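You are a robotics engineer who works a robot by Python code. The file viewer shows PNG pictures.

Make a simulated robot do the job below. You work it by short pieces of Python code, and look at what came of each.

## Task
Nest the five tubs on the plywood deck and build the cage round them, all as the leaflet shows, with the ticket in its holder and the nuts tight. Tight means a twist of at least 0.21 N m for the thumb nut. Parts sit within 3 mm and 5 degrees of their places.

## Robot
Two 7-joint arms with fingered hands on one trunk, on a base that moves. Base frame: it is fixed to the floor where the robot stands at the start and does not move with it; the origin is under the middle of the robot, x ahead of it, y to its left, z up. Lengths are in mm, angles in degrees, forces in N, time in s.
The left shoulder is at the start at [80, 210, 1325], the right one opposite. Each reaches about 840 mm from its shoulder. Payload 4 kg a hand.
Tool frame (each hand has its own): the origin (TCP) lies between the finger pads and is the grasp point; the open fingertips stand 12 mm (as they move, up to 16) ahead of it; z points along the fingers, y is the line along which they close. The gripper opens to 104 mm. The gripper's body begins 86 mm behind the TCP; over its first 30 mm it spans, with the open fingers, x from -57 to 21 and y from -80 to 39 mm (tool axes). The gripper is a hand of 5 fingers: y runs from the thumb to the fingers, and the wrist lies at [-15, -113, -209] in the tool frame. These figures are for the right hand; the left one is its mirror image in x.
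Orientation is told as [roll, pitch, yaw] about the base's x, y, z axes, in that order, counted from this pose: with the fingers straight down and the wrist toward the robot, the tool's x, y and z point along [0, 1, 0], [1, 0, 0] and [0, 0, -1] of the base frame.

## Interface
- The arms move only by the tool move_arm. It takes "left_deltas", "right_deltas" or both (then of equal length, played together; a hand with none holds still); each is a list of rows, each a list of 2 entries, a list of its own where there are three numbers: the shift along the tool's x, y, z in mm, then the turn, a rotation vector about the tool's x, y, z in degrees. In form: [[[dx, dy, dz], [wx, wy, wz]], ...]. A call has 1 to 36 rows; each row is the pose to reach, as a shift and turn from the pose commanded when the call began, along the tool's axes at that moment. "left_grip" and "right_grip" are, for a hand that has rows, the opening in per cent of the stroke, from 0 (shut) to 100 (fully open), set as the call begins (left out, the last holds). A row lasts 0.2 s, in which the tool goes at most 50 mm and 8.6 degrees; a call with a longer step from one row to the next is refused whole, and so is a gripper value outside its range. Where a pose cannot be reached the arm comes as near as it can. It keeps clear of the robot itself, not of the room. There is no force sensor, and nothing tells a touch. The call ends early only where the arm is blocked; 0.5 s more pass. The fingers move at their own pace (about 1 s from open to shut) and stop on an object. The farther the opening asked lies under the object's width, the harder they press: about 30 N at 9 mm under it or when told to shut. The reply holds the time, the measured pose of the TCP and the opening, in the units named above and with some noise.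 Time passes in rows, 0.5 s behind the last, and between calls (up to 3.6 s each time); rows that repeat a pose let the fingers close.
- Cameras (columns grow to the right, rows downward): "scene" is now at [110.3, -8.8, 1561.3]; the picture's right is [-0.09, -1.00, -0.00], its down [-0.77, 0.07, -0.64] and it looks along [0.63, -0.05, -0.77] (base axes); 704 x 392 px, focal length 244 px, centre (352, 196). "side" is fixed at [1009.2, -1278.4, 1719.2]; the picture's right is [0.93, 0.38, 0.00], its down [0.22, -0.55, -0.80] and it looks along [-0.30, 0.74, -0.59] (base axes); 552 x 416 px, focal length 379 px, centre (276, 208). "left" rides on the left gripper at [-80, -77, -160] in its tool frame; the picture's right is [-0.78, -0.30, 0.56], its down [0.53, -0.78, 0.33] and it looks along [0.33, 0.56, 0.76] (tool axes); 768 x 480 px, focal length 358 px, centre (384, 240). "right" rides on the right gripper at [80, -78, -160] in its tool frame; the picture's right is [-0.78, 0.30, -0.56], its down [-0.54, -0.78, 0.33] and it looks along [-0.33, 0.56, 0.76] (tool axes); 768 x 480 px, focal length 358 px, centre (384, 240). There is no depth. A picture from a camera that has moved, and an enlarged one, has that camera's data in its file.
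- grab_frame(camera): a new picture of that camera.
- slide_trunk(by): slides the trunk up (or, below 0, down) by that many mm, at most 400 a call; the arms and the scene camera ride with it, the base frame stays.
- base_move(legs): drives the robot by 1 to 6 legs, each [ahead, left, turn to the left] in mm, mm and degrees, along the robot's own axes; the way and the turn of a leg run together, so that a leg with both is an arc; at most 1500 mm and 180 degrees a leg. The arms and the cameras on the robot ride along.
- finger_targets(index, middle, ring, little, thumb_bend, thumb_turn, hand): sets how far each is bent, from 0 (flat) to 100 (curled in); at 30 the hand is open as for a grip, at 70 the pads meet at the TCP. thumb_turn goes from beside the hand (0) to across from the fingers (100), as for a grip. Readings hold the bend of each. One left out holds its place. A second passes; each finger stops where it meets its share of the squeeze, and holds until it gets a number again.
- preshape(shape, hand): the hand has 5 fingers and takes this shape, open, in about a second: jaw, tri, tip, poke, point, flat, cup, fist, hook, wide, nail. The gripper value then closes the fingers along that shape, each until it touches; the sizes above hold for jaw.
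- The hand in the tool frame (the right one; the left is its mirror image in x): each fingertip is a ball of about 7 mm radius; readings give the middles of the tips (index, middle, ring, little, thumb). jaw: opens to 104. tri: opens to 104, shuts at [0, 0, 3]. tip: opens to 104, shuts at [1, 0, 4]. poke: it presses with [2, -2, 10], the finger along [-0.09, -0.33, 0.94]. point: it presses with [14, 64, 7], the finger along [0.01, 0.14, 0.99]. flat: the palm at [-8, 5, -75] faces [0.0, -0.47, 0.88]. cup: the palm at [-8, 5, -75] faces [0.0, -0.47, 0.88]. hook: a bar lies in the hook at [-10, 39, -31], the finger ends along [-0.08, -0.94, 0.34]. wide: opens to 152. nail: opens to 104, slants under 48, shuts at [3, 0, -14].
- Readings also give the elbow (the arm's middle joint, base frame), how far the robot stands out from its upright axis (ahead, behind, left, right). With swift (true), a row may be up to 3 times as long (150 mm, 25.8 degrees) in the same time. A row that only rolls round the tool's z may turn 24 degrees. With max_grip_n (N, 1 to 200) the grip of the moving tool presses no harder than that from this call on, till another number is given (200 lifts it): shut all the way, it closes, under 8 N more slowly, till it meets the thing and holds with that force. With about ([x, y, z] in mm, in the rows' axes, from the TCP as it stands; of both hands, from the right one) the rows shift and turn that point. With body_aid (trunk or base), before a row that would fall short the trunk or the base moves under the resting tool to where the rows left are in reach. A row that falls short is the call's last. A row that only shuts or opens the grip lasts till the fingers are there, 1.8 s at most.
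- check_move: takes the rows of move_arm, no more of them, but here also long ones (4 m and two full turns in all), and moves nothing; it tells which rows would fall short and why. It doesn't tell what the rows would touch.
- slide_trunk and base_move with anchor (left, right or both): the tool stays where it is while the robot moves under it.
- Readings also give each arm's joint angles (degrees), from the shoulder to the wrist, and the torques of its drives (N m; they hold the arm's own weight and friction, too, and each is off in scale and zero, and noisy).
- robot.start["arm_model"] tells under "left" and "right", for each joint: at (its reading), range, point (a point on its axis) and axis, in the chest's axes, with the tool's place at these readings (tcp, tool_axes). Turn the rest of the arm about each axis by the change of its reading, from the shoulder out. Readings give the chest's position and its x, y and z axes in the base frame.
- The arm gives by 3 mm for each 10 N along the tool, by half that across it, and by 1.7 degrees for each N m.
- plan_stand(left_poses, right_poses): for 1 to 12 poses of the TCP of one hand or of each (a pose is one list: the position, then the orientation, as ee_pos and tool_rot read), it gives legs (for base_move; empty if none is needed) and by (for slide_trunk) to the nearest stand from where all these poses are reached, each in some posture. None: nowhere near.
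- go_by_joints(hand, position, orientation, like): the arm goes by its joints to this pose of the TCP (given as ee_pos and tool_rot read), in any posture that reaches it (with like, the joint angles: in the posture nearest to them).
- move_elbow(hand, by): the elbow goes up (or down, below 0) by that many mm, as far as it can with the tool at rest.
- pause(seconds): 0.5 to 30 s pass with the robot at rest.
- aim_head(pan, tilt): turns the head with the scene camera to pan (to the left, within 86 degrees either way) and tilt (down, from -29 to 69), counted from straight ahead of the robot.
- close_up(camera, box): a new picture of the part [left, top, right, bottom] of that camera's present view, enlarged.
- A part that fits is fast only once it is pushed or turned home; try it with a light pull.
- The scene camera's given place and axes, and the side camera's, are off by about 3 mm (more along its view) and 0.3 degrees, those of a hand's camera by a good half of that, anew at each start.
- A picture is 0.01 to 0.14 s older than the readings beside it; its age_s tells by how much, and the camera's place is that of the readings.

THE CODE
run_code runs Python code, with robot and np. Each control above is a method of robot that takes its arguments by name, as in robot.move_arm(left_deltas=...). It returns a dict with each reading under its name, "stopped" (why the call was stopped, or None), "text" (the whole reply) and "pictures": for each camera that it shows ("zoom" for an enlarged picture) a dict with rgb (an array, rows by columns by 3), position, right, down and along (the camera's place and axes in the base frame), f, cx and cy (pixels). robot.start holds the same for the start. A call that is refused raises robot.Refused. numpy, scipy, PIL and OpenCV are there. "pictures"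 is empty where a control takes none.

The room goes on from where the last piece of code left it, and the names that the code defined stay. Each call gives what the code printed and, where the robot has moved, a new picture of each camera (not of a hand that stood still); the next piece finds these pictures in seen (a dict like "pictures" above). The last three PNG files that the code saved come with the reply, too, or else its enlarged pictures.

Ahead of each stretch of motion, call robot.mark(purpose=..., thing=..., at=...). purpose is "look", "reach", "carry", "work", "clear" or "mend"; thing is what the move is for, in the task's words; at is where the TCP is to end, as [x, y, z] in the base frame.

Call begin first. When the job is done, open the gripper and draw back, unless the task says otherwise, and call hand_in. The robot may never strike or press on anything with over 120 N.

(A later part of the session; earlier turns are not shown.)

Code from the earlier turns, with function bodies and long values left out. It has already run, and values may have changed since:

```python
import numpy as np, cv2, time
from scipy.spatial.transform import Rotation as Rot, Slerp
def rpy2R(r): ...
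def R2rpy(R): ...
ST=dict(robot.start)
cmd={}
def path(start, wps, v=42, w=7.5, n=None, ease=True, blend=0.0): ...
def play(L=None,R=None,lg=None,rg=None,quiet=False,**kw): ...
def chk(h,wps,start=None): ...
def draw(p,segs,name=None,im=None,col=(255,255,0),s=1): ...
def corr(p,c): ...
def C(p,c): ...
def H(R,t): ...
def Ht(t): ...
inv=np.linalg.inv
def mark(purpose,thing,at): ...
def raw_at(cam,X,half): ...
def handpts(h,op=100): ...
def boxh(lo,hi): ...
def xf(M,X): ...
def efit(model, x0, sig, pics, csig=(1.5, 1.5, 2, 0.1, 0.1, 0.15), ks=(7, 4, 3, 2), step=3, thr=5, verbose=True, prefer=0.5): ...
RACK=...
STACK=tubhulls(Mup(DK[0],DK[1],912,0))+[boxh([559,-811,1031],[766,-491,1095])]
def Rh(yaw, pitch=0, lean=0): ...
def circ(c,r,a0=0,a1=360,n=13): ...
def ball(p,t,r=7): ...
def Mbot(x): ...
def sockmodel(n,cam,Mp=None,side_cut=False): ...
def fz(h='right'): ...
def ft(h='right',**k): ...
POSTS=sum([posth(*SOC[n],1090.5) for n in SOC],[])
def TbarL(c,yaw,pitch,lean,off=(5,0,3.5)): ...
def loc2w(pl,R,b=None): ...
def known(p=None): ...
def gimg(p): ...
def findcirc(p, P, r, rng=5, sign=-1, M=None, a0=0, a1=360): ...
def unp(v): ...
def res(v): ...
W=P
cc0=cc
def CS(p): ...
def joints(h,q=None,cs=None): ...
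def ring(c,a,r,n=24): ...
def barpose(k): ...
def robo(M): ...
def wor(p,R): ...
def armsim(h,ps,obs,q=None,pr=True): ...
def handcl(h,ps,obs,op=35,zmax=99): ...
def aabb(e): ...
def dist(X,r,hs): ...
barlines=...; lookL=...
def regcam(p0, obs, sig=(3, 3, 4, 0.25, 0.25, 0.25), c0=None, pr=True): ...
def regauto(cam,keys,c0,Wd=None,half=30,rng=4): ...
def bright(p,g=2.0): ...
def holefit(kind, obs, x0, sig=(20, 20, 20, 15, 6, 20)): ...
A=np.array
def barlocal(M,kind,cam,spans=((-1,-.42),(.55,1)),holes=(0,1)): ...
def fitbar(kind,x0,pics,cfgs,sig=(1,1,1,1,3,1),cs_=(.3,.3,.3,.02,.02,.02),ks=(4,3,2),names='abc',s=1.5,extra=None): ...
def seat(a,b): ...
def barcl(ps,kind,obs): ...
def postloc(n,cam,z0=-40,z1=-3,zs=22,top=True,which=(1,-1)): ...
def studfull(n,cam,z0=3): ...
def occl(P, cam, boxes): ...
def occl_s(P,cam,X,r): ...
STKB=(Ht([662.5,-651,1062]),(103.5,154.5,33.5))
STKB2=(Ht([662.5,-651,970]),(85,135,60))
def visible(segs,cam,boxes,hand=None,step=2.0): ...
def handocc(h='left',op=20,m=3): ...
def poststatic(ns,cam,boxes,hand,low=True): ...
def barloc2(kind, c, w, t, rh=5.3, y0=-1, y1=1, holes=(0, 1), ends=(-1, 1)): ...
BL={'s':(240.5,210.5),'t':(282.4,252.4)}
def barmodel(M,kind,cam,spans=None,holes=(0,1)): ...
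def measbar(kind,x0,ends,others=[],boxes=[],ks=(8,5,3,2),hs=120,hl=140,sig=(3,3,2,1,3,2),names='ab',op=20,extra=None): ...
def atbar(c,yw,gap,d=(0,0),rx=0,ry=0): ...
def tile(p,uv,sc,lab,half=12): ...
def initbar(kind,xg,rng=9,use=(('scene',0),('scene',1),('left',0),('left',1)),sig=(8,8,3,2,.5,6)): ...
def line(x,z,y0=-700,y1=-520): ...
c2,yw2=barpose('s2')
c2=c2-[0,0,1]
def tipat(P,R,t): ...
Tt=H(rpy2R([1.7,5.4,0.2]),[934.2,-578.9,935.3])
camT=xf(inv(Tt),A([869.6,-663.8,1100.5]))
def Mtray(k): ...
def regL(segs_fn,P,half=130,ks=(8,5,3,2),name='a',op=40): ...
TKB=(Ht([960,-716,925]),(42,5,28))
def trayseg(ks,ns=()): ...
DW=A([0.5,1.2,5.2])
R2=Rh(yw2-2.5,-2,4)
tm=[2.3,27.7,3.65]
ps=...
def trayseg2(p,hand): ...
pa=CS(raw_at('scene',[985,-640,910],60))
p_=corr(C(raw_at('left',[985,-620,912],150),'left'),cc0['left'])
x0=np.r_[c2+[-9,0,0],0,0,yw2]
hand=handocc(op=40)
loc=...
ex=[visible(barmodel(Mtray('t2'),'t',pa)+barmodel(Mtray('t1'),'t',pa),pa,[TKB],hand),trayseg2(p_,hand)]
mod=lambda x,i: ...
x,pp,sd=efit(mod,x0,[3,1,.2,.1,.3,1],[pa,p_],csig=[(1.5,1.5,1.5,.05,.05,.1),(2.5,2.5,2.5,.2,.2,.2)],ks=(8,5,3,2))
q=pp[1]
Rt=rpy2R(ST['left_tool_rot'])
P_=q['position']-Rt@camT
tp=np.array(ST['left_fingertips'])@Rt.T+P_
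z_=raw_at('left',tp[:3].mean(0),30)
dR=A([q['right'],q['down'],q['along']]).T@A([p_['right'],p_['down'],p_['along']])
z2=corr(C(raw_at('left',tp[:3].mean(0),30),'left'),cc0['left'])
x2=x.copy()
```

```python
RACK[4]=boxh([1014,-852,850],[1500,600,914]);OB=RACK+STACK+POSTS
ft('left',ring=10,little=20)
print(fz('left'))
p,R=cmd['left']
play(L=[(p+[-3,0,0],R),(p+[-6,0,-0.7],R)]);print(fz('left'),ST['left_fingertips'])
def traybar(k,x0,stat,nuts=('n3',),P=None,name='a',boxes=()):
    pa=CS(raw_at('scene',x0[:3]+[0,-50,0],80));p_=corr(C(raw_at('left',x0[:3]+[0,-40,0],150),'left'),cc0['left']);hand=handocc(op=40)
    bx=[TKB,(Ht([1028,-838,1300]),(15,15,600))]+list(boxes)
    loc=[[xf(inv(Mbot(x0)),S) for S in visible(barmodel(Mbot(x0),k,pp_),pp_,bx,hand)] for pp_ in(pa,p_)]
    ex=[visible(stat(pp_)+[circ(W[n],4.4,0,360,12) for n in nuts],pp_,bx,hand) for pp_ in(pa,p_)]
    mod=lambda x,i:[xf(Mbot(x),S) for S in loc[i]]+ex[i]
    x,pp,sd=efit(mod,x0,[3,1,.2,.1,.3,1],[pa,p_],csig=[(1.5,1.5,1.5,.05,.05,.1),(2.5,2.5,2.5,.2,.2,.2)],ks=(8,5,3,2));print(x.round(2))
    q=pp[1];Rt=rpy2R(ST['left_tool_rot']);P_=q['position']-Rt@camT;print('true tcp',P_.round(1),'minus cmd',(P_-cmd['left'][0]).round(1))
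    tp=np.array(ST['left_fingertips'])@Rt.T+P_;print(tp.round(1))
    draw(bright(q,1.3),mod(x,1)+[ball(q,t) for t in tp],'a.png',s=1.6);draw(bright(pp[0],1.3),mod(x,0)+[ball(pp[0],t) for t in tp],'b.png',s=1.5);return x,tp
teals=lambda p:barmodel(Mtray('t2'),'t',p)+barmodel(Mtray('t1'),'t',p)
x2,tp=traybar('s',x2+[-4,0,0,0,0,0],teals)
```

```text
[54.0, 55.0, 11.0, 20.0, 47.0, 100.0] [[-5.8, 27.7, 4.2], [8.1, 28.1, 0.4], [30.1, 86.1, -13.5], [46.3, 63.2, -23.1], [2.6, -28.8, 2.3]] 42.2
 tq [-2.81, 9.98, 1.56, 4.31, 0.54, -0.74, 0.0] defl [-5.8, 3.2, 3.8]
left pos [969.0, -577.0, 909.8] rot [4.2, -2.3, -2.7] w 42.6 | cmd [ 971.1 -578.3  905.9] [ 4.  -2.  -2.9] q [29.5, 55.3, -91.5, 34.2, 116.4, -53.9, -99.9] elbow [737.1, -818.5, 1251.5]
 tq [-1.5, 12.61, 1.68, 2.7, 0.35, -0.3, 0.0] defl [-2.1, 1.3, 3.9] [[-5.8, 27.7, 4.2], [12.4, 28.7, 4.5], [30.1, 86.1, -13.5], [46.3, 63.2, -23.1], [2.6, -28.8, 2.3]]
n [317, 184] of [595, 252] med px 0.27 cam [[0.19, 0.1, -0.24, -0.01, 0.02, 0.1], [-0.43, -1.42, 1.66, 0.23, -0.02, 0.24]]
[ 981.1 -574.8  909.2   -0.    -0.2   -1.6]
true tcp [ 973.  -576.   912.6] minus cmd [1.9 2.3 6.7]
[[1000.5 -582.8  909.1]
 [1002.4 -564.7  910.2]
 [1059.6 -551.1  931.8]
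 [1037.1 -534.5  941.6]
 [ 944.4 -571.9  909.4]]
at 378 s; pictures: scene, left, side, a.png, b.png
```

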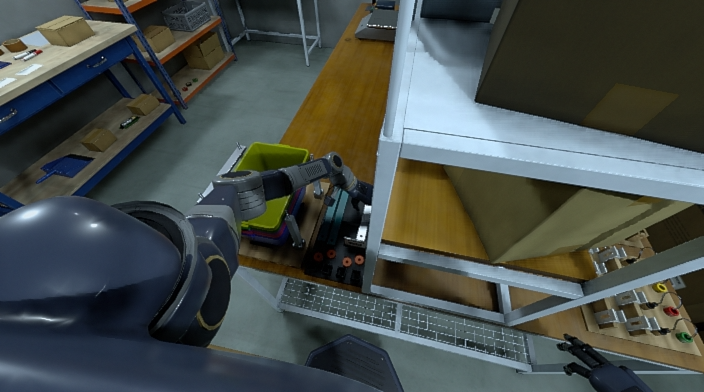

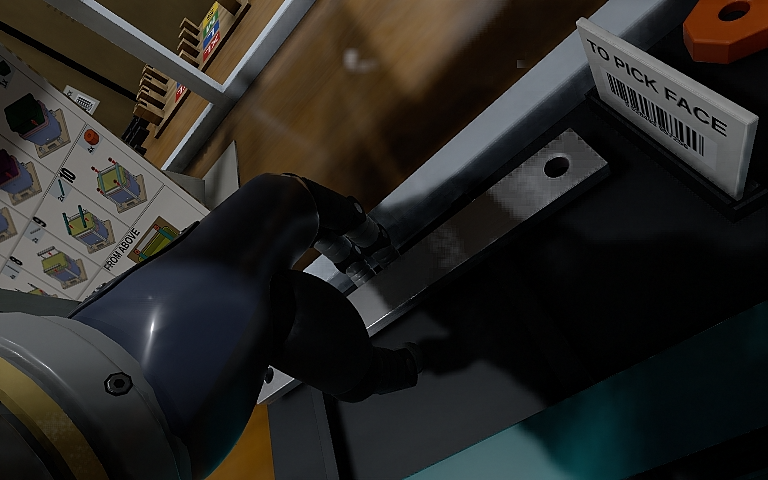

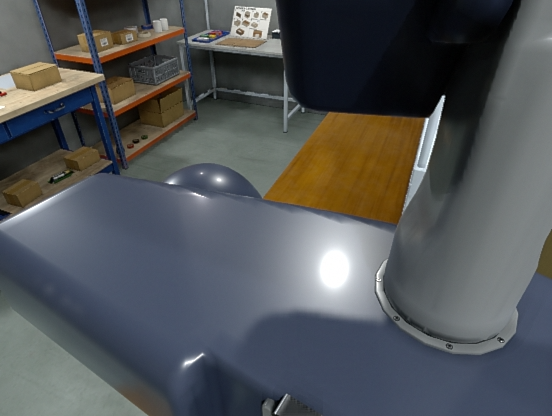

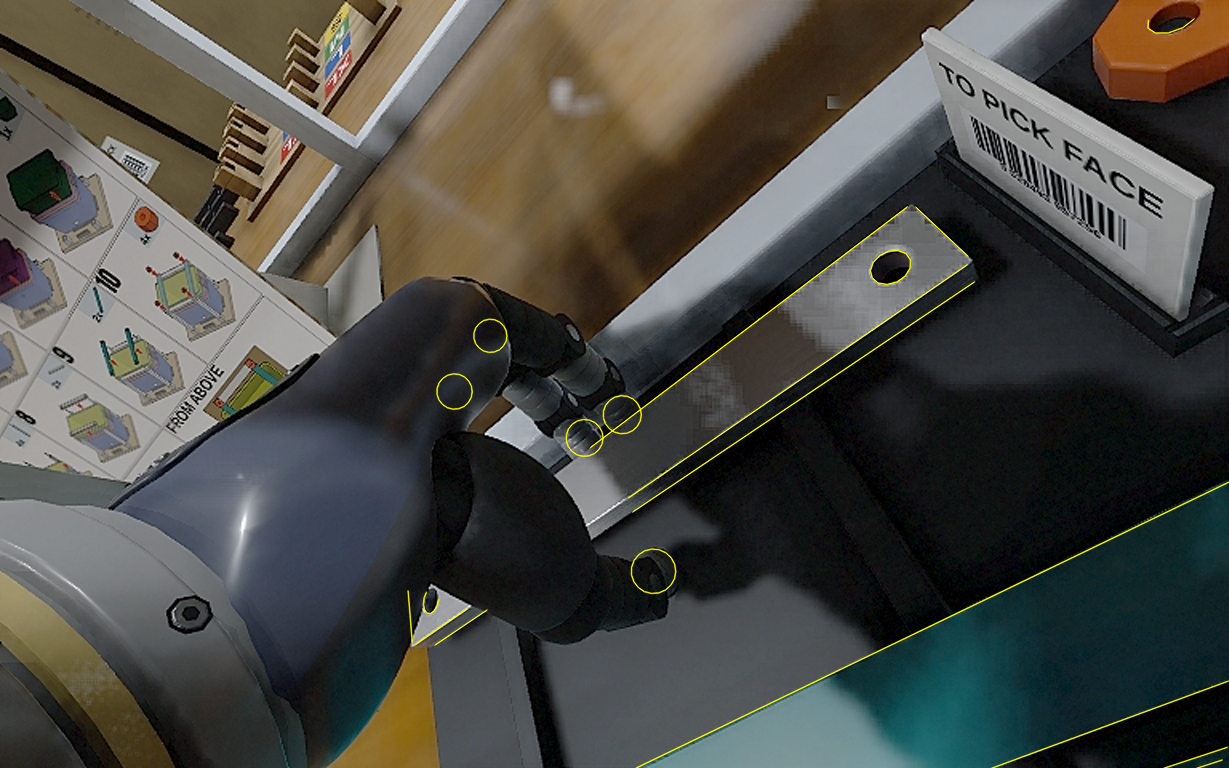

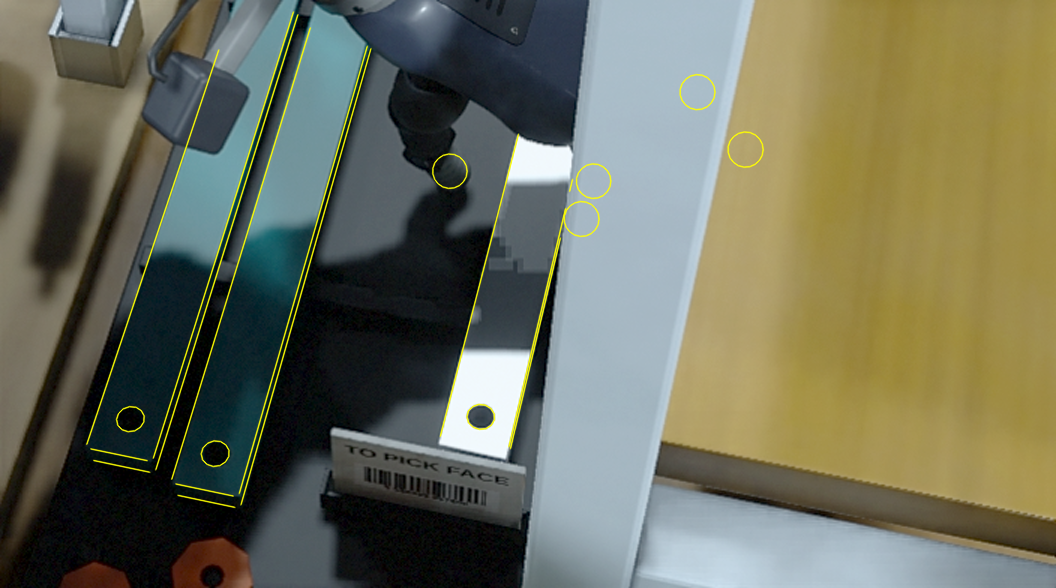

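```python
ft('left',index=72,middle=70,thumb_bend=75)
print(fz('left'))
cF,ywF=seat('FL','FR')
mark('carry','steel bar',[cF[0],cF[1]-3,1101])
p,R=cmd['left']
play(L=[(p+[-1,0,6],R),(p+[-4,0,20],R),(p+[-14,0,48],R),(p+[-30,-3,82],R),(p+[-42,-5,100],R)]);print(ST['left_fingertips'],ST['left_bend'])
xg=x2+[-45,-5,100,0,0,4]
pa=CS(raw_at('scene',xg[:3],120));pb=corr(C(raw_at('left',xg[:3],140),'left'),cc0['left'])
for p_,n in((pa,'a'),(pb,'b')): draw(p_,barmodel(Mbot(xg),'s',p_),n+'.png',s=1.7)
```

```text
[51.0, 51.0, 11.0, 20.0, 74.0, 100.0] [[-10.6, 28.4, 7.1], [13.6, 28.2, 10.0], [30.1, 86.1, -13.5], [46.3, 63.2, -23.1], [-2.7, -6.3, 2.9]] 21.4
 tq [-0.76, 9.65, 0.84, 2.33, -0.08, -0.42, 0.06] defl [-1.9, 2.0, 6.9]
left pos [926.5, -583.5, 1008.8] rot [4.0, -2.0, -2.8] w 21.4 | cmd [ 929.1 -583.3 1005.9] [ 4.  -2.  -2.9] q [45.2, 65.8, -97.1, 56.8, 113.8, -58.0, -86.7] elbow [661.8, -828.1, 1307.4]
[[-10.1, 29.2, 7.4], [11.6, 28.0, 10.8], [30.1, 86.1, -13.5], [46.3, 63.2, -23.1], [-2.7, -6.3, 2.9]] [51.0, 50.0, 11.0, 20.0, 74.0, 100.0]
at 381 s; pictures: scene, left, side, a.png, b.png
```

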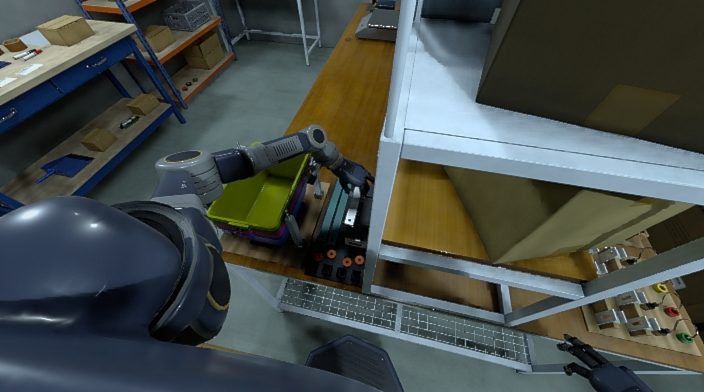

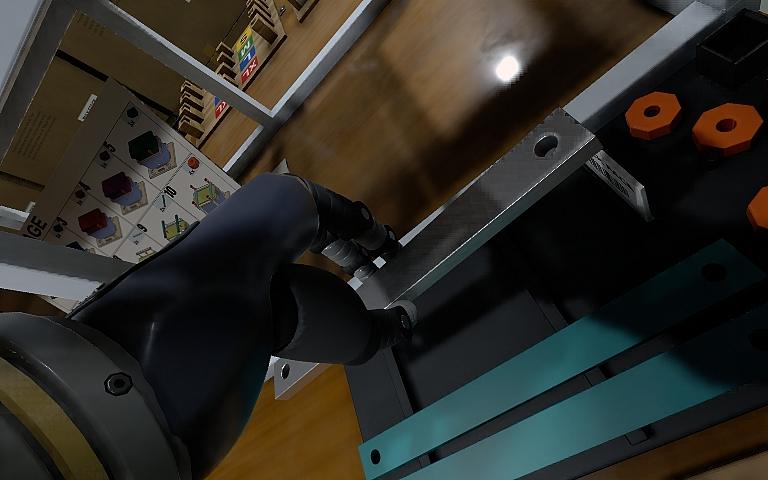

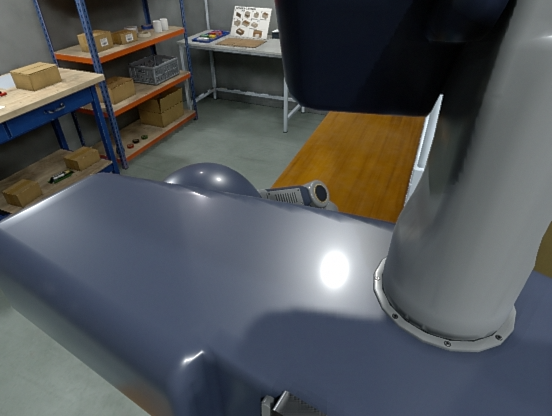

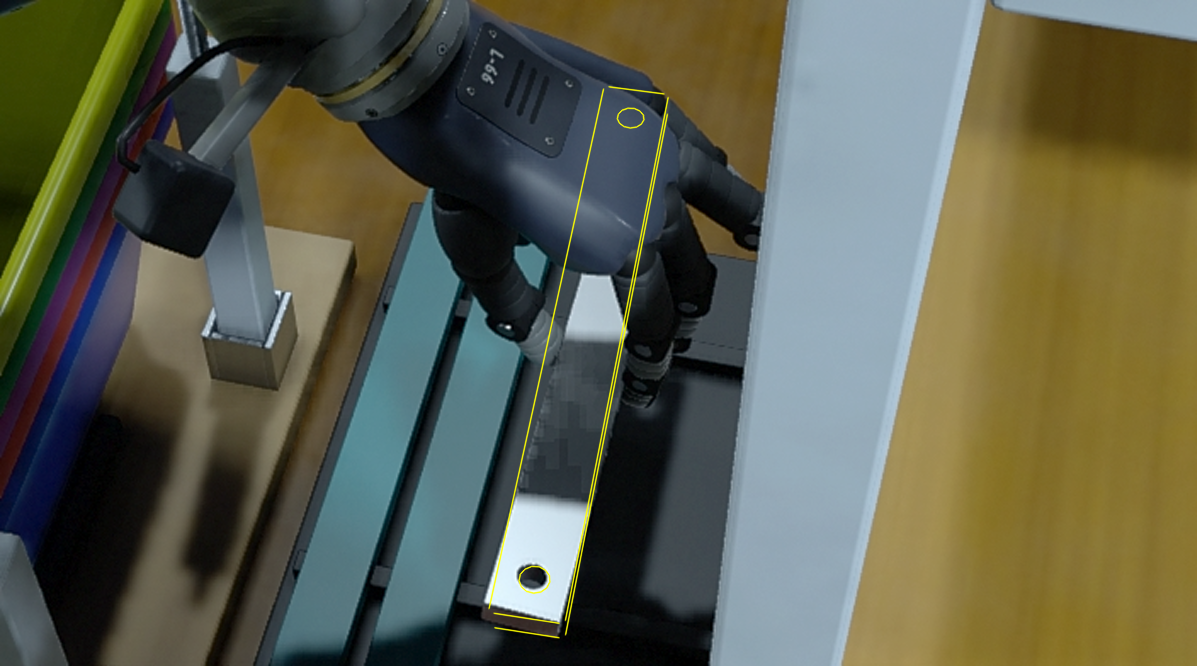

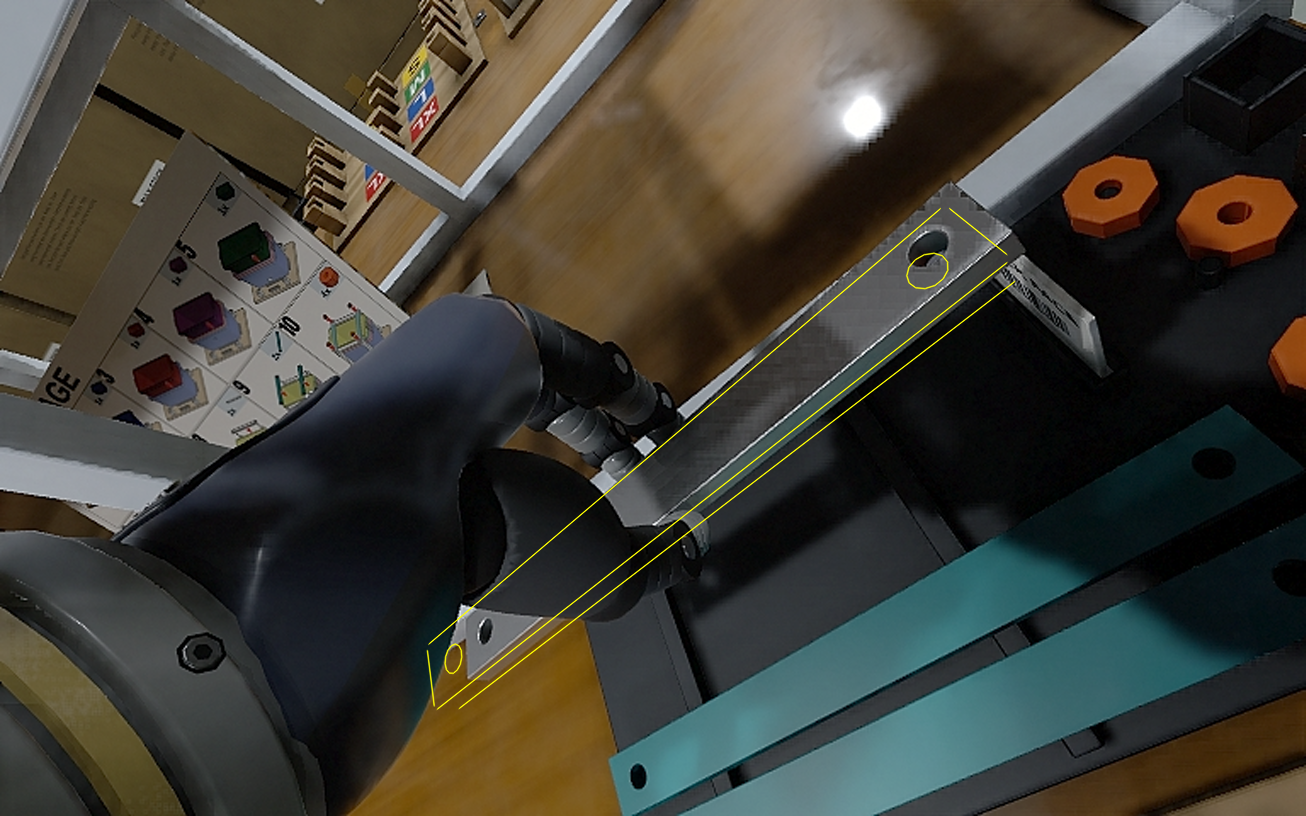

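```python
obs=[(pa,[0,-105.25,5],A([532,577])/1.7),(pb,[0,-105.25,5],A([929,246])/1.7),(pb,[0,105.25,5],A([484,631])/1.7),(pb,[-13,120,5],A([468,679])/1.7),(pb,[13,-120,5],A([950,183])/1.7),(pb,[-13,-120,5],A([1011,229])/1.7),(pb,[-13,-120,-5],A([1026,250])/1.7),(pa,[-13,-120,5],A([483,605])/1.7),(pa,[13,-120,5],A([560,622])/1.7)]
x=holefit('s',obs,xg,sig=(10,10,10,8,12,10));print(x.round(1))
def airbar(k,x0,stat,nuts=('n2','n3'),ks=(5,3,2),sig=(2,2,2,1,4,1),boxes=()):
    pa=CS(raw_at('scene',x0[:3]+[0,-30,-30],130));p_=corr(C(raw_at('left',x0[:3],150),'left'),cc0['left']);hand=handocc(op=30)
    bx=[(Ht([1028,-838,1300]),(15,15,600))]+list(boxes);bb=(Mbot(x0),(14,BL[k][0]/2+1,6))
    loc=[[xf(inv(Mbot(x0)),S) for S in visible(barmodel(Mbot(x0),k,pp_),pp_,bx,hand)] for pp_ in(pa,p_)]
    ex=[visible(stat(pp_)+[circ(W[n],4.4,0,360,12) for n in nuts],pp_,bx+[bb,TKB],hand) for pp_ in(pa,p_)]
    mod=lambda x,i:[xf(Mbot(x),S) for S in loc[i]]+ex[i]
    x,pp,sd=efit(mod,x0,sig,[pa,p_],csig=[(1.5,1.5,1.5,.05,.05,.1),(2,2,2,.2,.2,.2)],ks=ks,step=4);print(x.round(2),sd.round(2))
    for i,n in enumerate('ab'): draw(pp[i],mod(x,i),n+'.png',s=1.6)
    P_=pp[1]['position']-rpy2R(ST['left_tool_rot'])@camT;print('true tcp minus cmd',(P_-cmd['left'][0]).round(1))
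    print('tips in bar',xf(inv(Mbot(x)),np.array(ST['left_fingertips'])@rpy2R(ST['left_tool_rot']).T+P_).round(1).tolist());return x
x=airbar('s',x,teals)
```

```text
[ 1.1 -0.3 -0.3  1.1  0.9  0.2 -1.   0.2  0.3 -2.3  1.2  0.6  1.6  1.3  1.6 -2.3  1.3  0.6  0.4 -0.4 -0.3 -0.7  0.6 -0.3]
[ 940.5 -583.9 1006.2   -5.8    7.3   -0.9]
n [264, 334] of [483, 471] med px 0.30 cam [[-0.13, -0.08, -0.62, -0.0, -0.0, 0.08], [0.31, 0.6, -0.39, 0.25, -0.05, 0.35]]
[ 940.3 -583.8 1006.8   -5.5    7.3   -1.1] [0.2 0.3 0.5 0.2 0.9 0.2]
true tcp minus cmd [-0.2  1.1  5.3]
tips in bar [[17.9, -9.0, -1.3], [17.7, 13.0, -1.1], [71.4, 24.7, 34.8], [47.5, 40.1, 43.2], [-17.7, -0.8, -1.3]]
at 381 s; pictures: a.png, b.png
```

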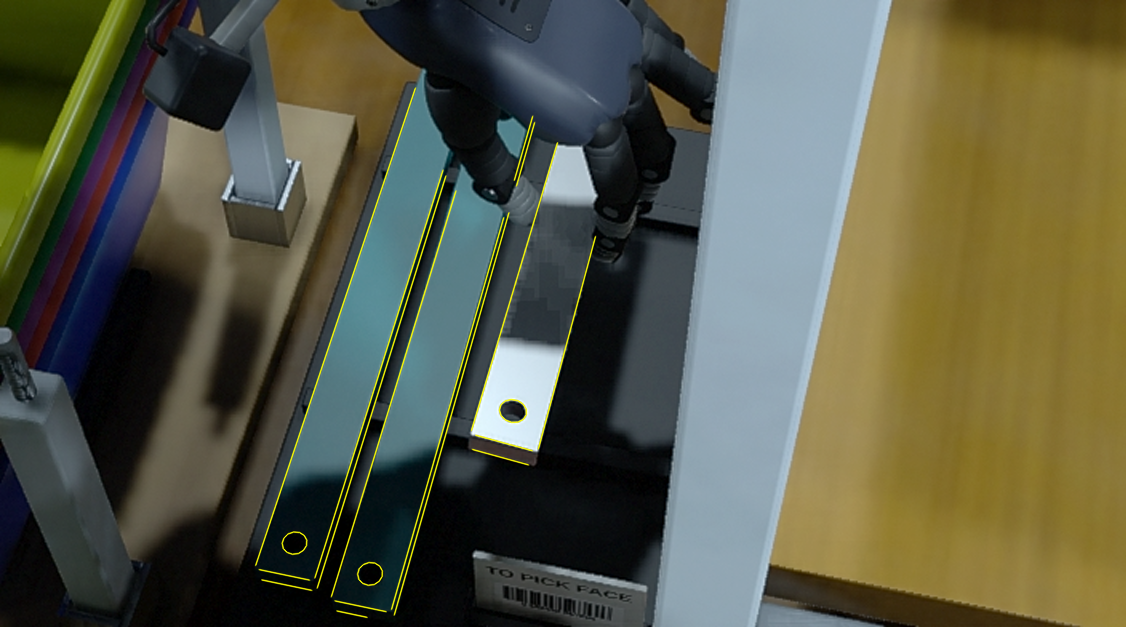

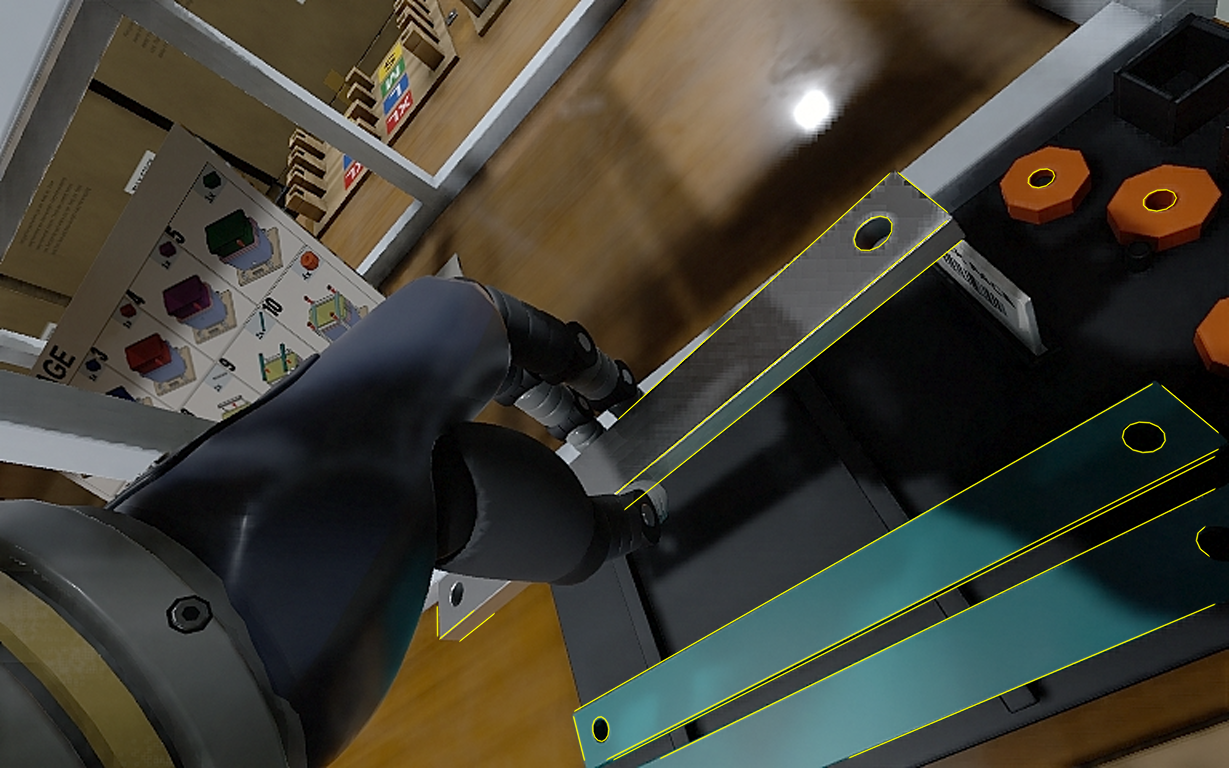

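```python
GB=inv(Mbot(x))@wor(*cmd['left'])
tg=atbar(cF,ywF,5.5,ry=1)
p,R=cmd['left']
wps=[(A([890,-615,1110.]),Slerp([0,1],Rot.from_matrix([R,tg[1]]))(.7).as_matrix()),(tg[0]+[60,8,22],tg[1]),(tg[0]+[10,0,18],tg[1]),tg]
ps=path(cmd['left'],wps,36,6)
def barcl(ps,kind,obs):
    L=BL[kind][0];X=np.array([[a*8,y,0] for a in(-1,1) for y in np.linspace(-L/2+4,L/2-4,25)])
    return [round(float(dist(xf(wor(p,R)@inv(GB),X),5.5,obs))) for p,R in ps]
def handcl2(ps,obs,op=25):
    X_,r_=handpts('left',op);X_=np.vstack([X_[X_[:,2]<-8],ST['left_fingertips']]);r_=np.r_[r_[handpts('left',op)[0][:,2]<-8],[7]*5]
    return [round(float(dist(X_@R_.T+p_+DW,r_,obs))) for p_,R_ in ps]
print(len(ps),R2rpy(tg[1]));armsim('left',ps+[atbar(cF,ywF,-26)],OB);hc=handcl2(ps,OB);bc=barcl(ps,'s',OB);print(hc,bc)
r=chk('left',ps+[atbar(cF,ywF,-26)])
if min(hc)>8 and min(bc)>2 and 'every row' in r['text']:
    play(L=ps);print(ST['left_fingertips'])
    xg=np.r_[cF[:2],cF[2]+10.5,0,1,ywF]
    pa=CS(raw_at('scene',cF,120));pb=corr(C(raw_at('left',cF,140),'left'),cc0['left'])
    for p_,n in((pa,'a'),(pb,'b')): draw(p_,barmodel(Mbot(xg),'s',p_)+postloc('FL',p_)+postloc('FR',p_),n+'.png',s=1.7)
```

```text
9 [ 9.8 -8.  -3.1]
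[(54, 64), (50, 94), (46, 124), (43, 152), (39, 159), (35, 169), (32, 176), (29, 168), (29, 160), (30, 138)] [ 77.  58. -76.  75. 101. -85. -93.] elbow [ 598. -962. 1261.] wrist [ 631. -663. 1297.]
[45, 60, 51, 38, 57, 81, 66, 47, 35] [75, 89, 100, 90, 70, 53, 32, 16, 5]
every row is in reach
left fingertips at the last pose, as now bent (base frame): [[804.0, -662.0, 1101.0], [804.0, -640.0, 1101.0], [857.0, -629.0, 1137.0], [834.0, -614.0, 1146.0], [768.0, -653.0, 1101.0]]
left pos [774.6, -651.3, 1136.3] rot [9.7, -8.1, -3.1] w 21.4 | cmd [ 776.2 -651.3 1135.4] [ 9.8 -8.  -3.1] q [79.1, 75.2, -91.8, 78.3, 121.4, -74.1, -94.6] elbow [560.5, -961.1, 1347.6]
[[-10.1, 29.2, 7.4], [11.6, 28.0, 10.8], [30.1, 86.1, -13.5], [46.3, 63.2, -23.1], [-2.7, -6.3, 2.9]]
at 383 s; pictures: scene, left, side, a.png, b.png
```

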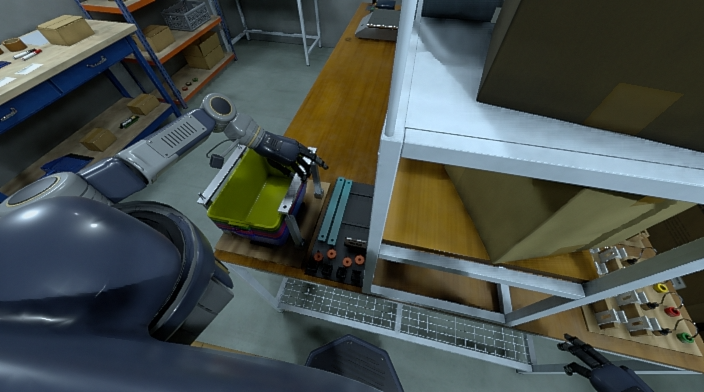

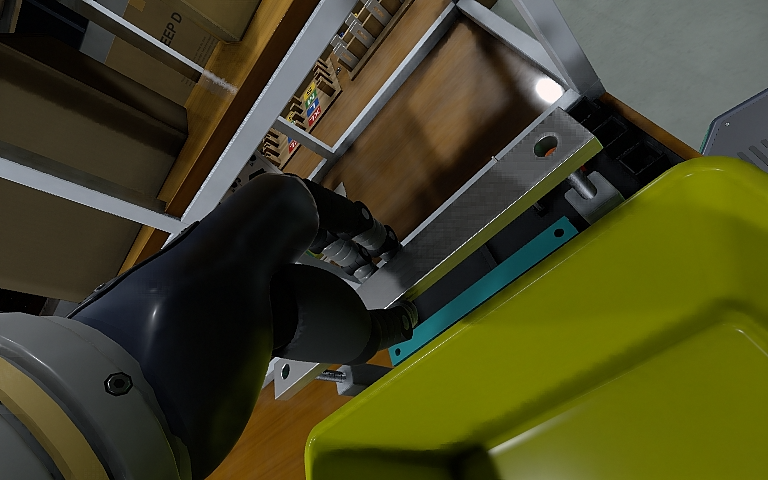

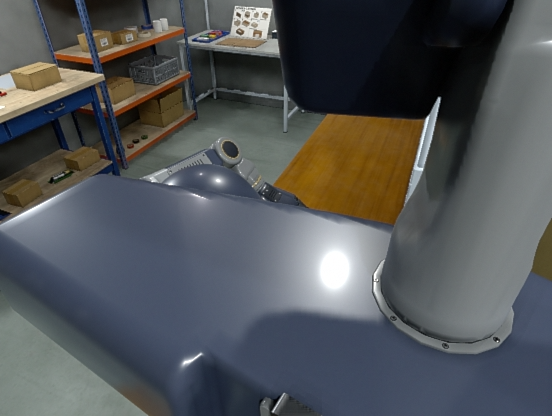

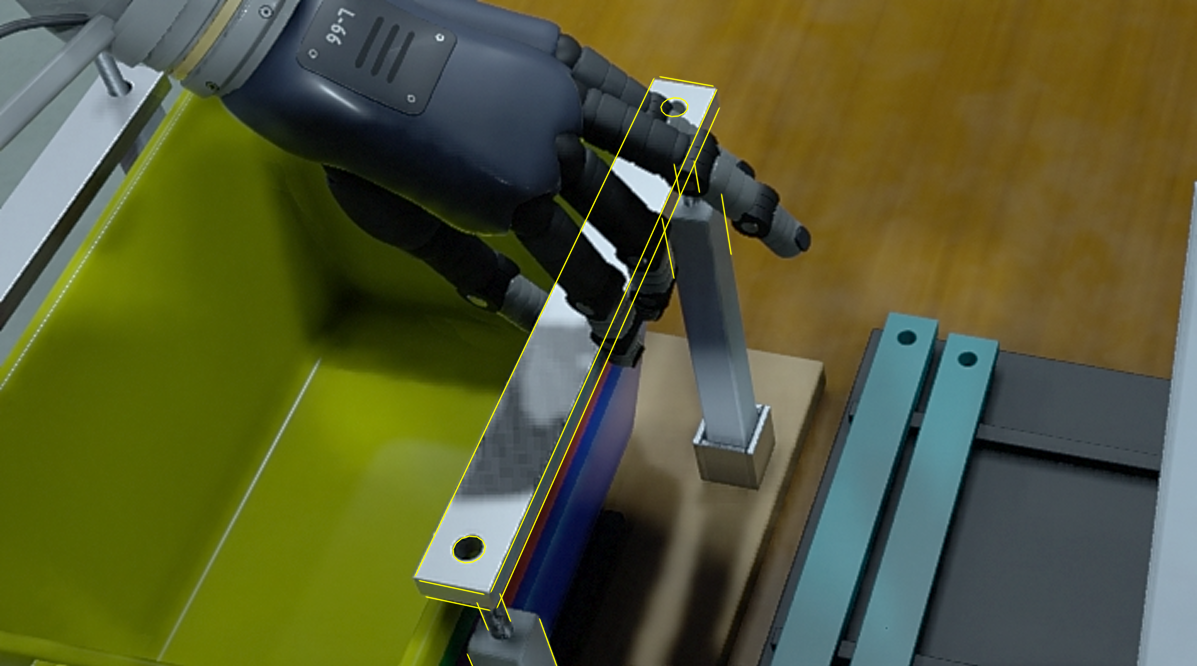

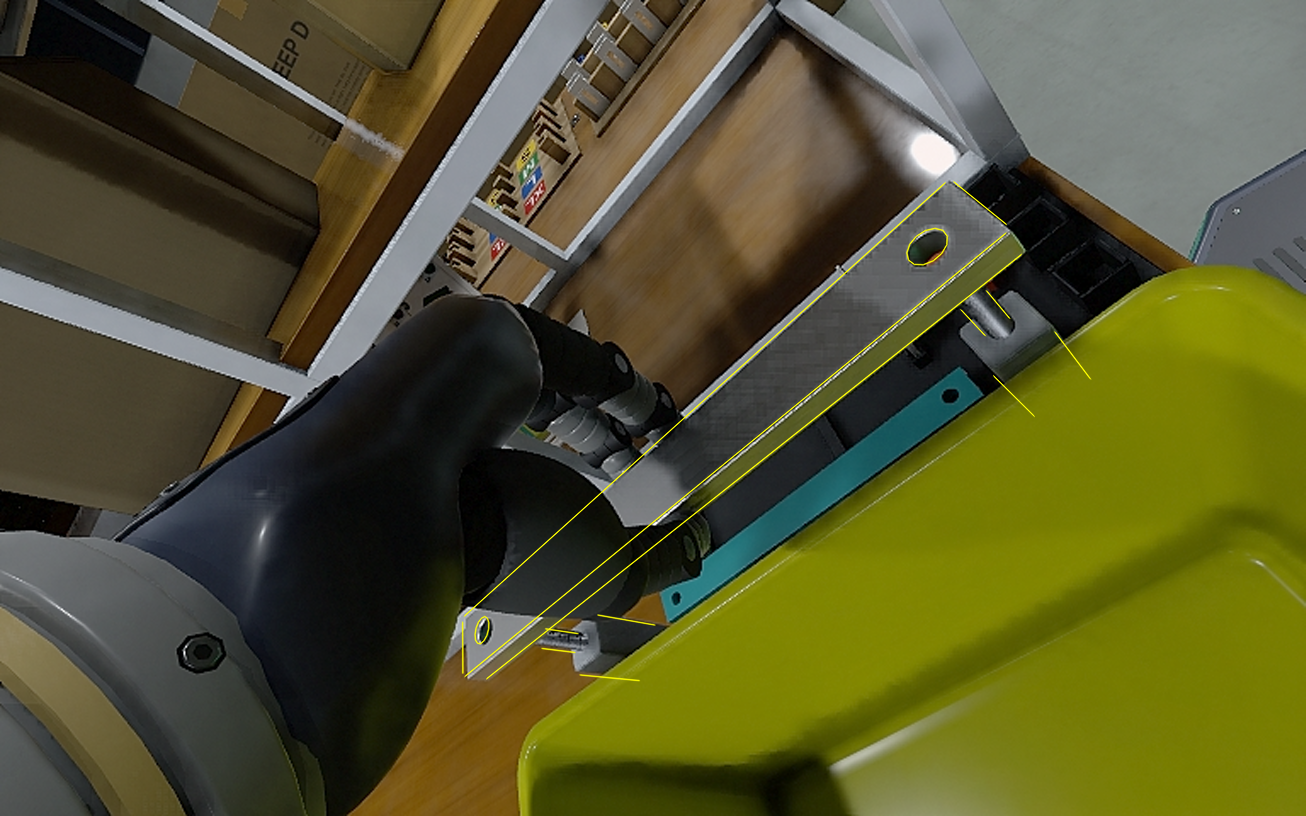

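```python
def handocc(h='left',op=20,m=3):
    X,r=handpts(h,op);k=np.linalg.norm(X-[-80,-78,-160],axis=1)>1
    X=np.vstack([X[k],[[0,-24,-52],[-5,-22,-75],[0,-30,-35]]]);r=np.r_[r[k],17,20,12]
    tp=A(ST[h+'_fingertips']);kn=A([[-5,28,-84],[11,28,-84],[28,28,-82],[45,17,-80]])
    for a,b in zip(kn,tp[:4]):
        mid=a*.45+b*.55+[0,10,-5]
        for t in np.linspace(0,1,5): X=np.vstack([X,a+(mid-a)*t,mid+(b-mid)*t]);r=np.r_[r,9,8]
    return xf(wor(*cmd[h]),X),r+m
socks=lambda p:sum([visible(sockmodel(n,p),p,[(Ht([*W[n][:2],1000]),(9.6,9.6,90.3)),STKB,STKB2]) for n in('FL','FR')],[])
exF=lambda p:teals(p)+socks(p)
x=measbar('s',xg,('FL','FR'),[],sig=(2,2,2,1,4,1),ks=(6,3,2),extra=exF)
```

```text
n [315, 257] of [501, 362] med px 0.27 cam [[0.18, -0.12, -1.15, 0.01, -0.0, 0.05], [-1.03, 0.69, -1.03, -0.02, 0.04, 0.12]]
n [313, 261] of [499, 349] med px 0.29 cam [[0.1, -0.02, -0.55, -0.01, -0.01, 0.03], [-0.51, 0.09, -0.42, 0.06, 0.05, 0.11]]
FL hole - stud [-0.31, 0.93, 5.08]
FR hole - stud [-0.66, 0.72, 5.46]
pose [787.31, -650.52, 1137.19, -0.1, -1.19, -0.45] sd [0.33, 0.26, 0.67, 0.16, 0.63, 0.11]
at 383 s; pictures: a.png, b.png
```

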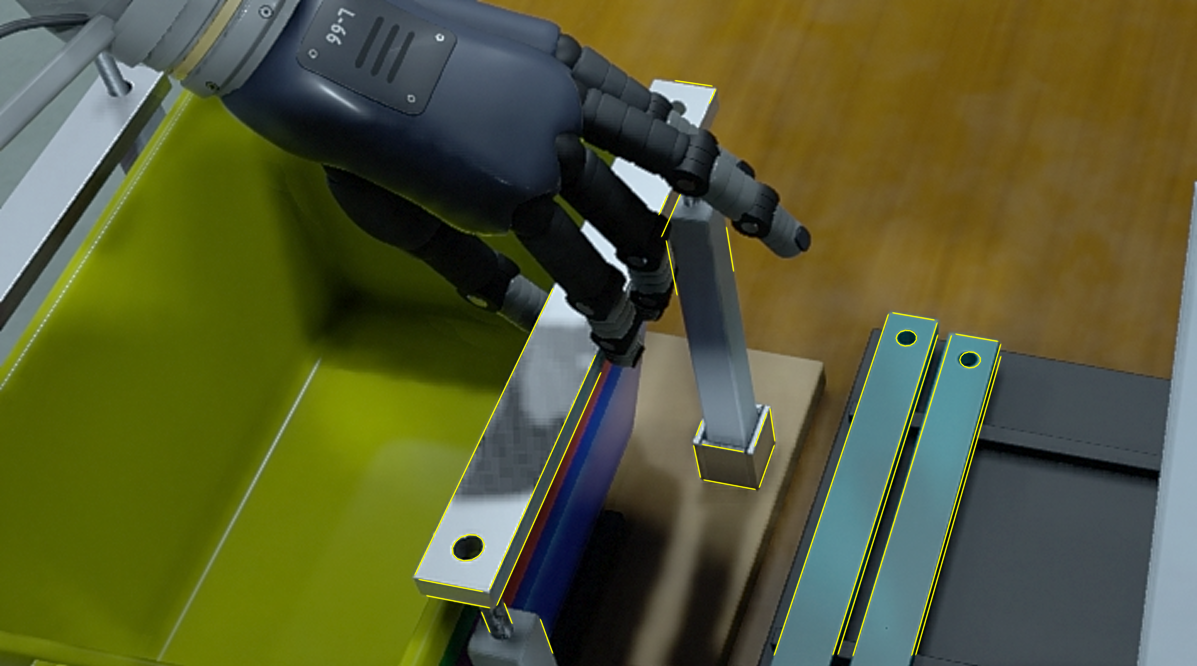

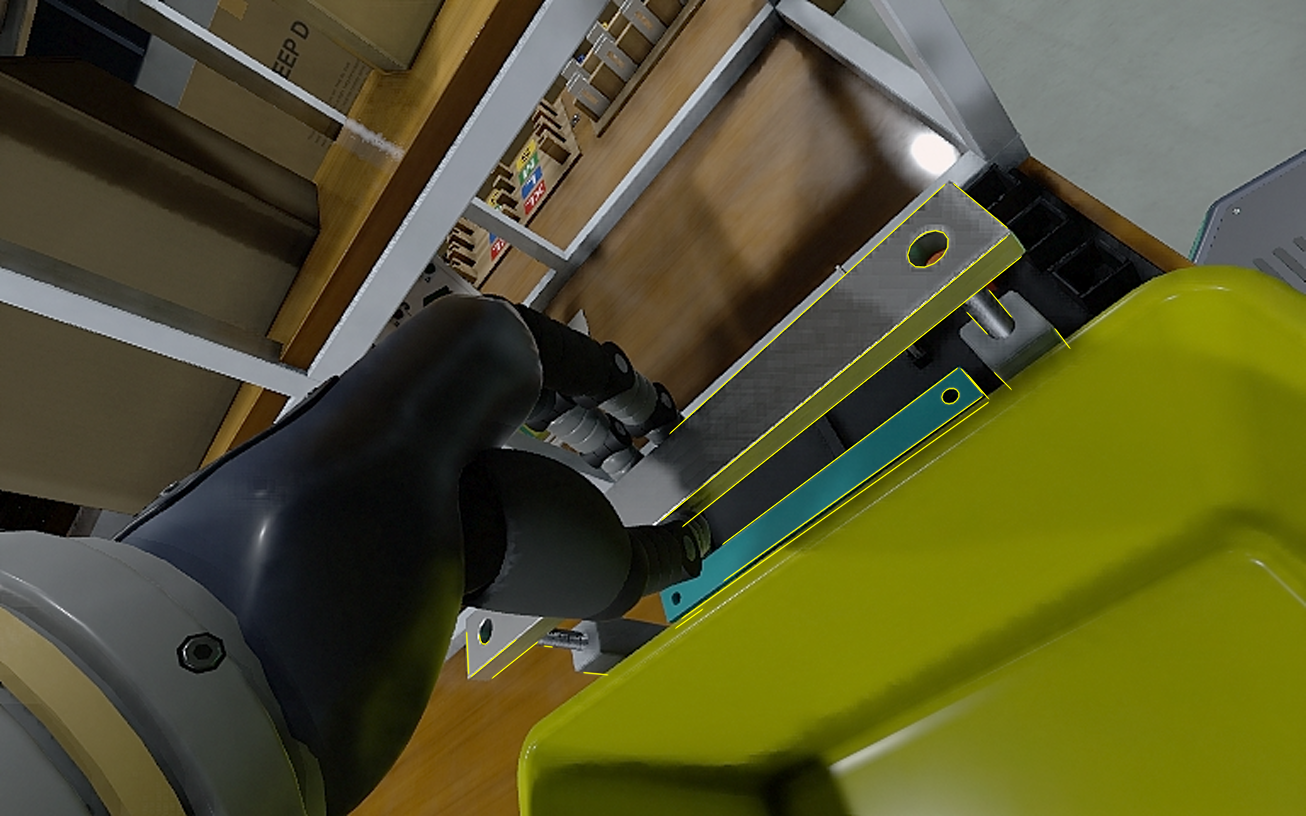

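```python
p,R=cmd['left']
play(L=[(p+[0.2,-0.6,-3],R),(p+[0.2,-0.7,-6],R),(p+[0.2,-0.7,-9],R),(p+[0.2,-0.7,-12],R)]);print(fz('left'),ST['left_fingertips'])
x=measbar('s',x+[0.2,-.7,-12,0,0,0],('FL','FR'),[],sig=(2,2,2,1,4,1),ks=(6,3,2),extra=exF)
```

```text
left pos [774.7, -652.4, 1125.6] rot [9.7, -8.1, -3.1] w 21.4 | cmd [ 776.4 -652.  1123.4] [ 9.8 -8.  -3.1] q [79.1, 73.8, -92.4, 77.9, 120.3, -73.4, -95.3] elbow [558.7, -958.2, 1343.9]
 tq [0.1, 11.91, 4.33, 2.74, 0.9, 0.38, -0.01] defl [-1.7, -0.4, 2.2] [[-10.1, 29.2, 7.4], [11.6, 28.0, 10.8], [30.1, 86.1, -13.5], [46.3, 63.2, -23.1], [-2.7, -6.3, 2.9]]
n [308, 180] of [498, 267] med px 0.23 cam [[0.04, 0.09, -1.52, 0.02, 0.01, 0.03], [-0.92, 0.81, -1.38, 0.05, 0.01, 0.2]]
n [330, 179] of [498, 271] med px 0.25 cam [[0.08, 0.12, -0.82, -0.0, -0.0, 0.04], [-0.26, 0.16, -0.36, 0.04, 0.03, 0.05]]
FL hole - stud [0.03, -0.01, -7.03]
FR hole - stud [-0.51, -0.22, -6.59]
pose [787.63, -651.46, 1125.1, -0.12, -0.45, -0.51] sd [0.24, 0.25, 0.41, 0.15, 0.65, 0.12]
at 385 s; pictures: scene, left, side, a.png, b.png
```

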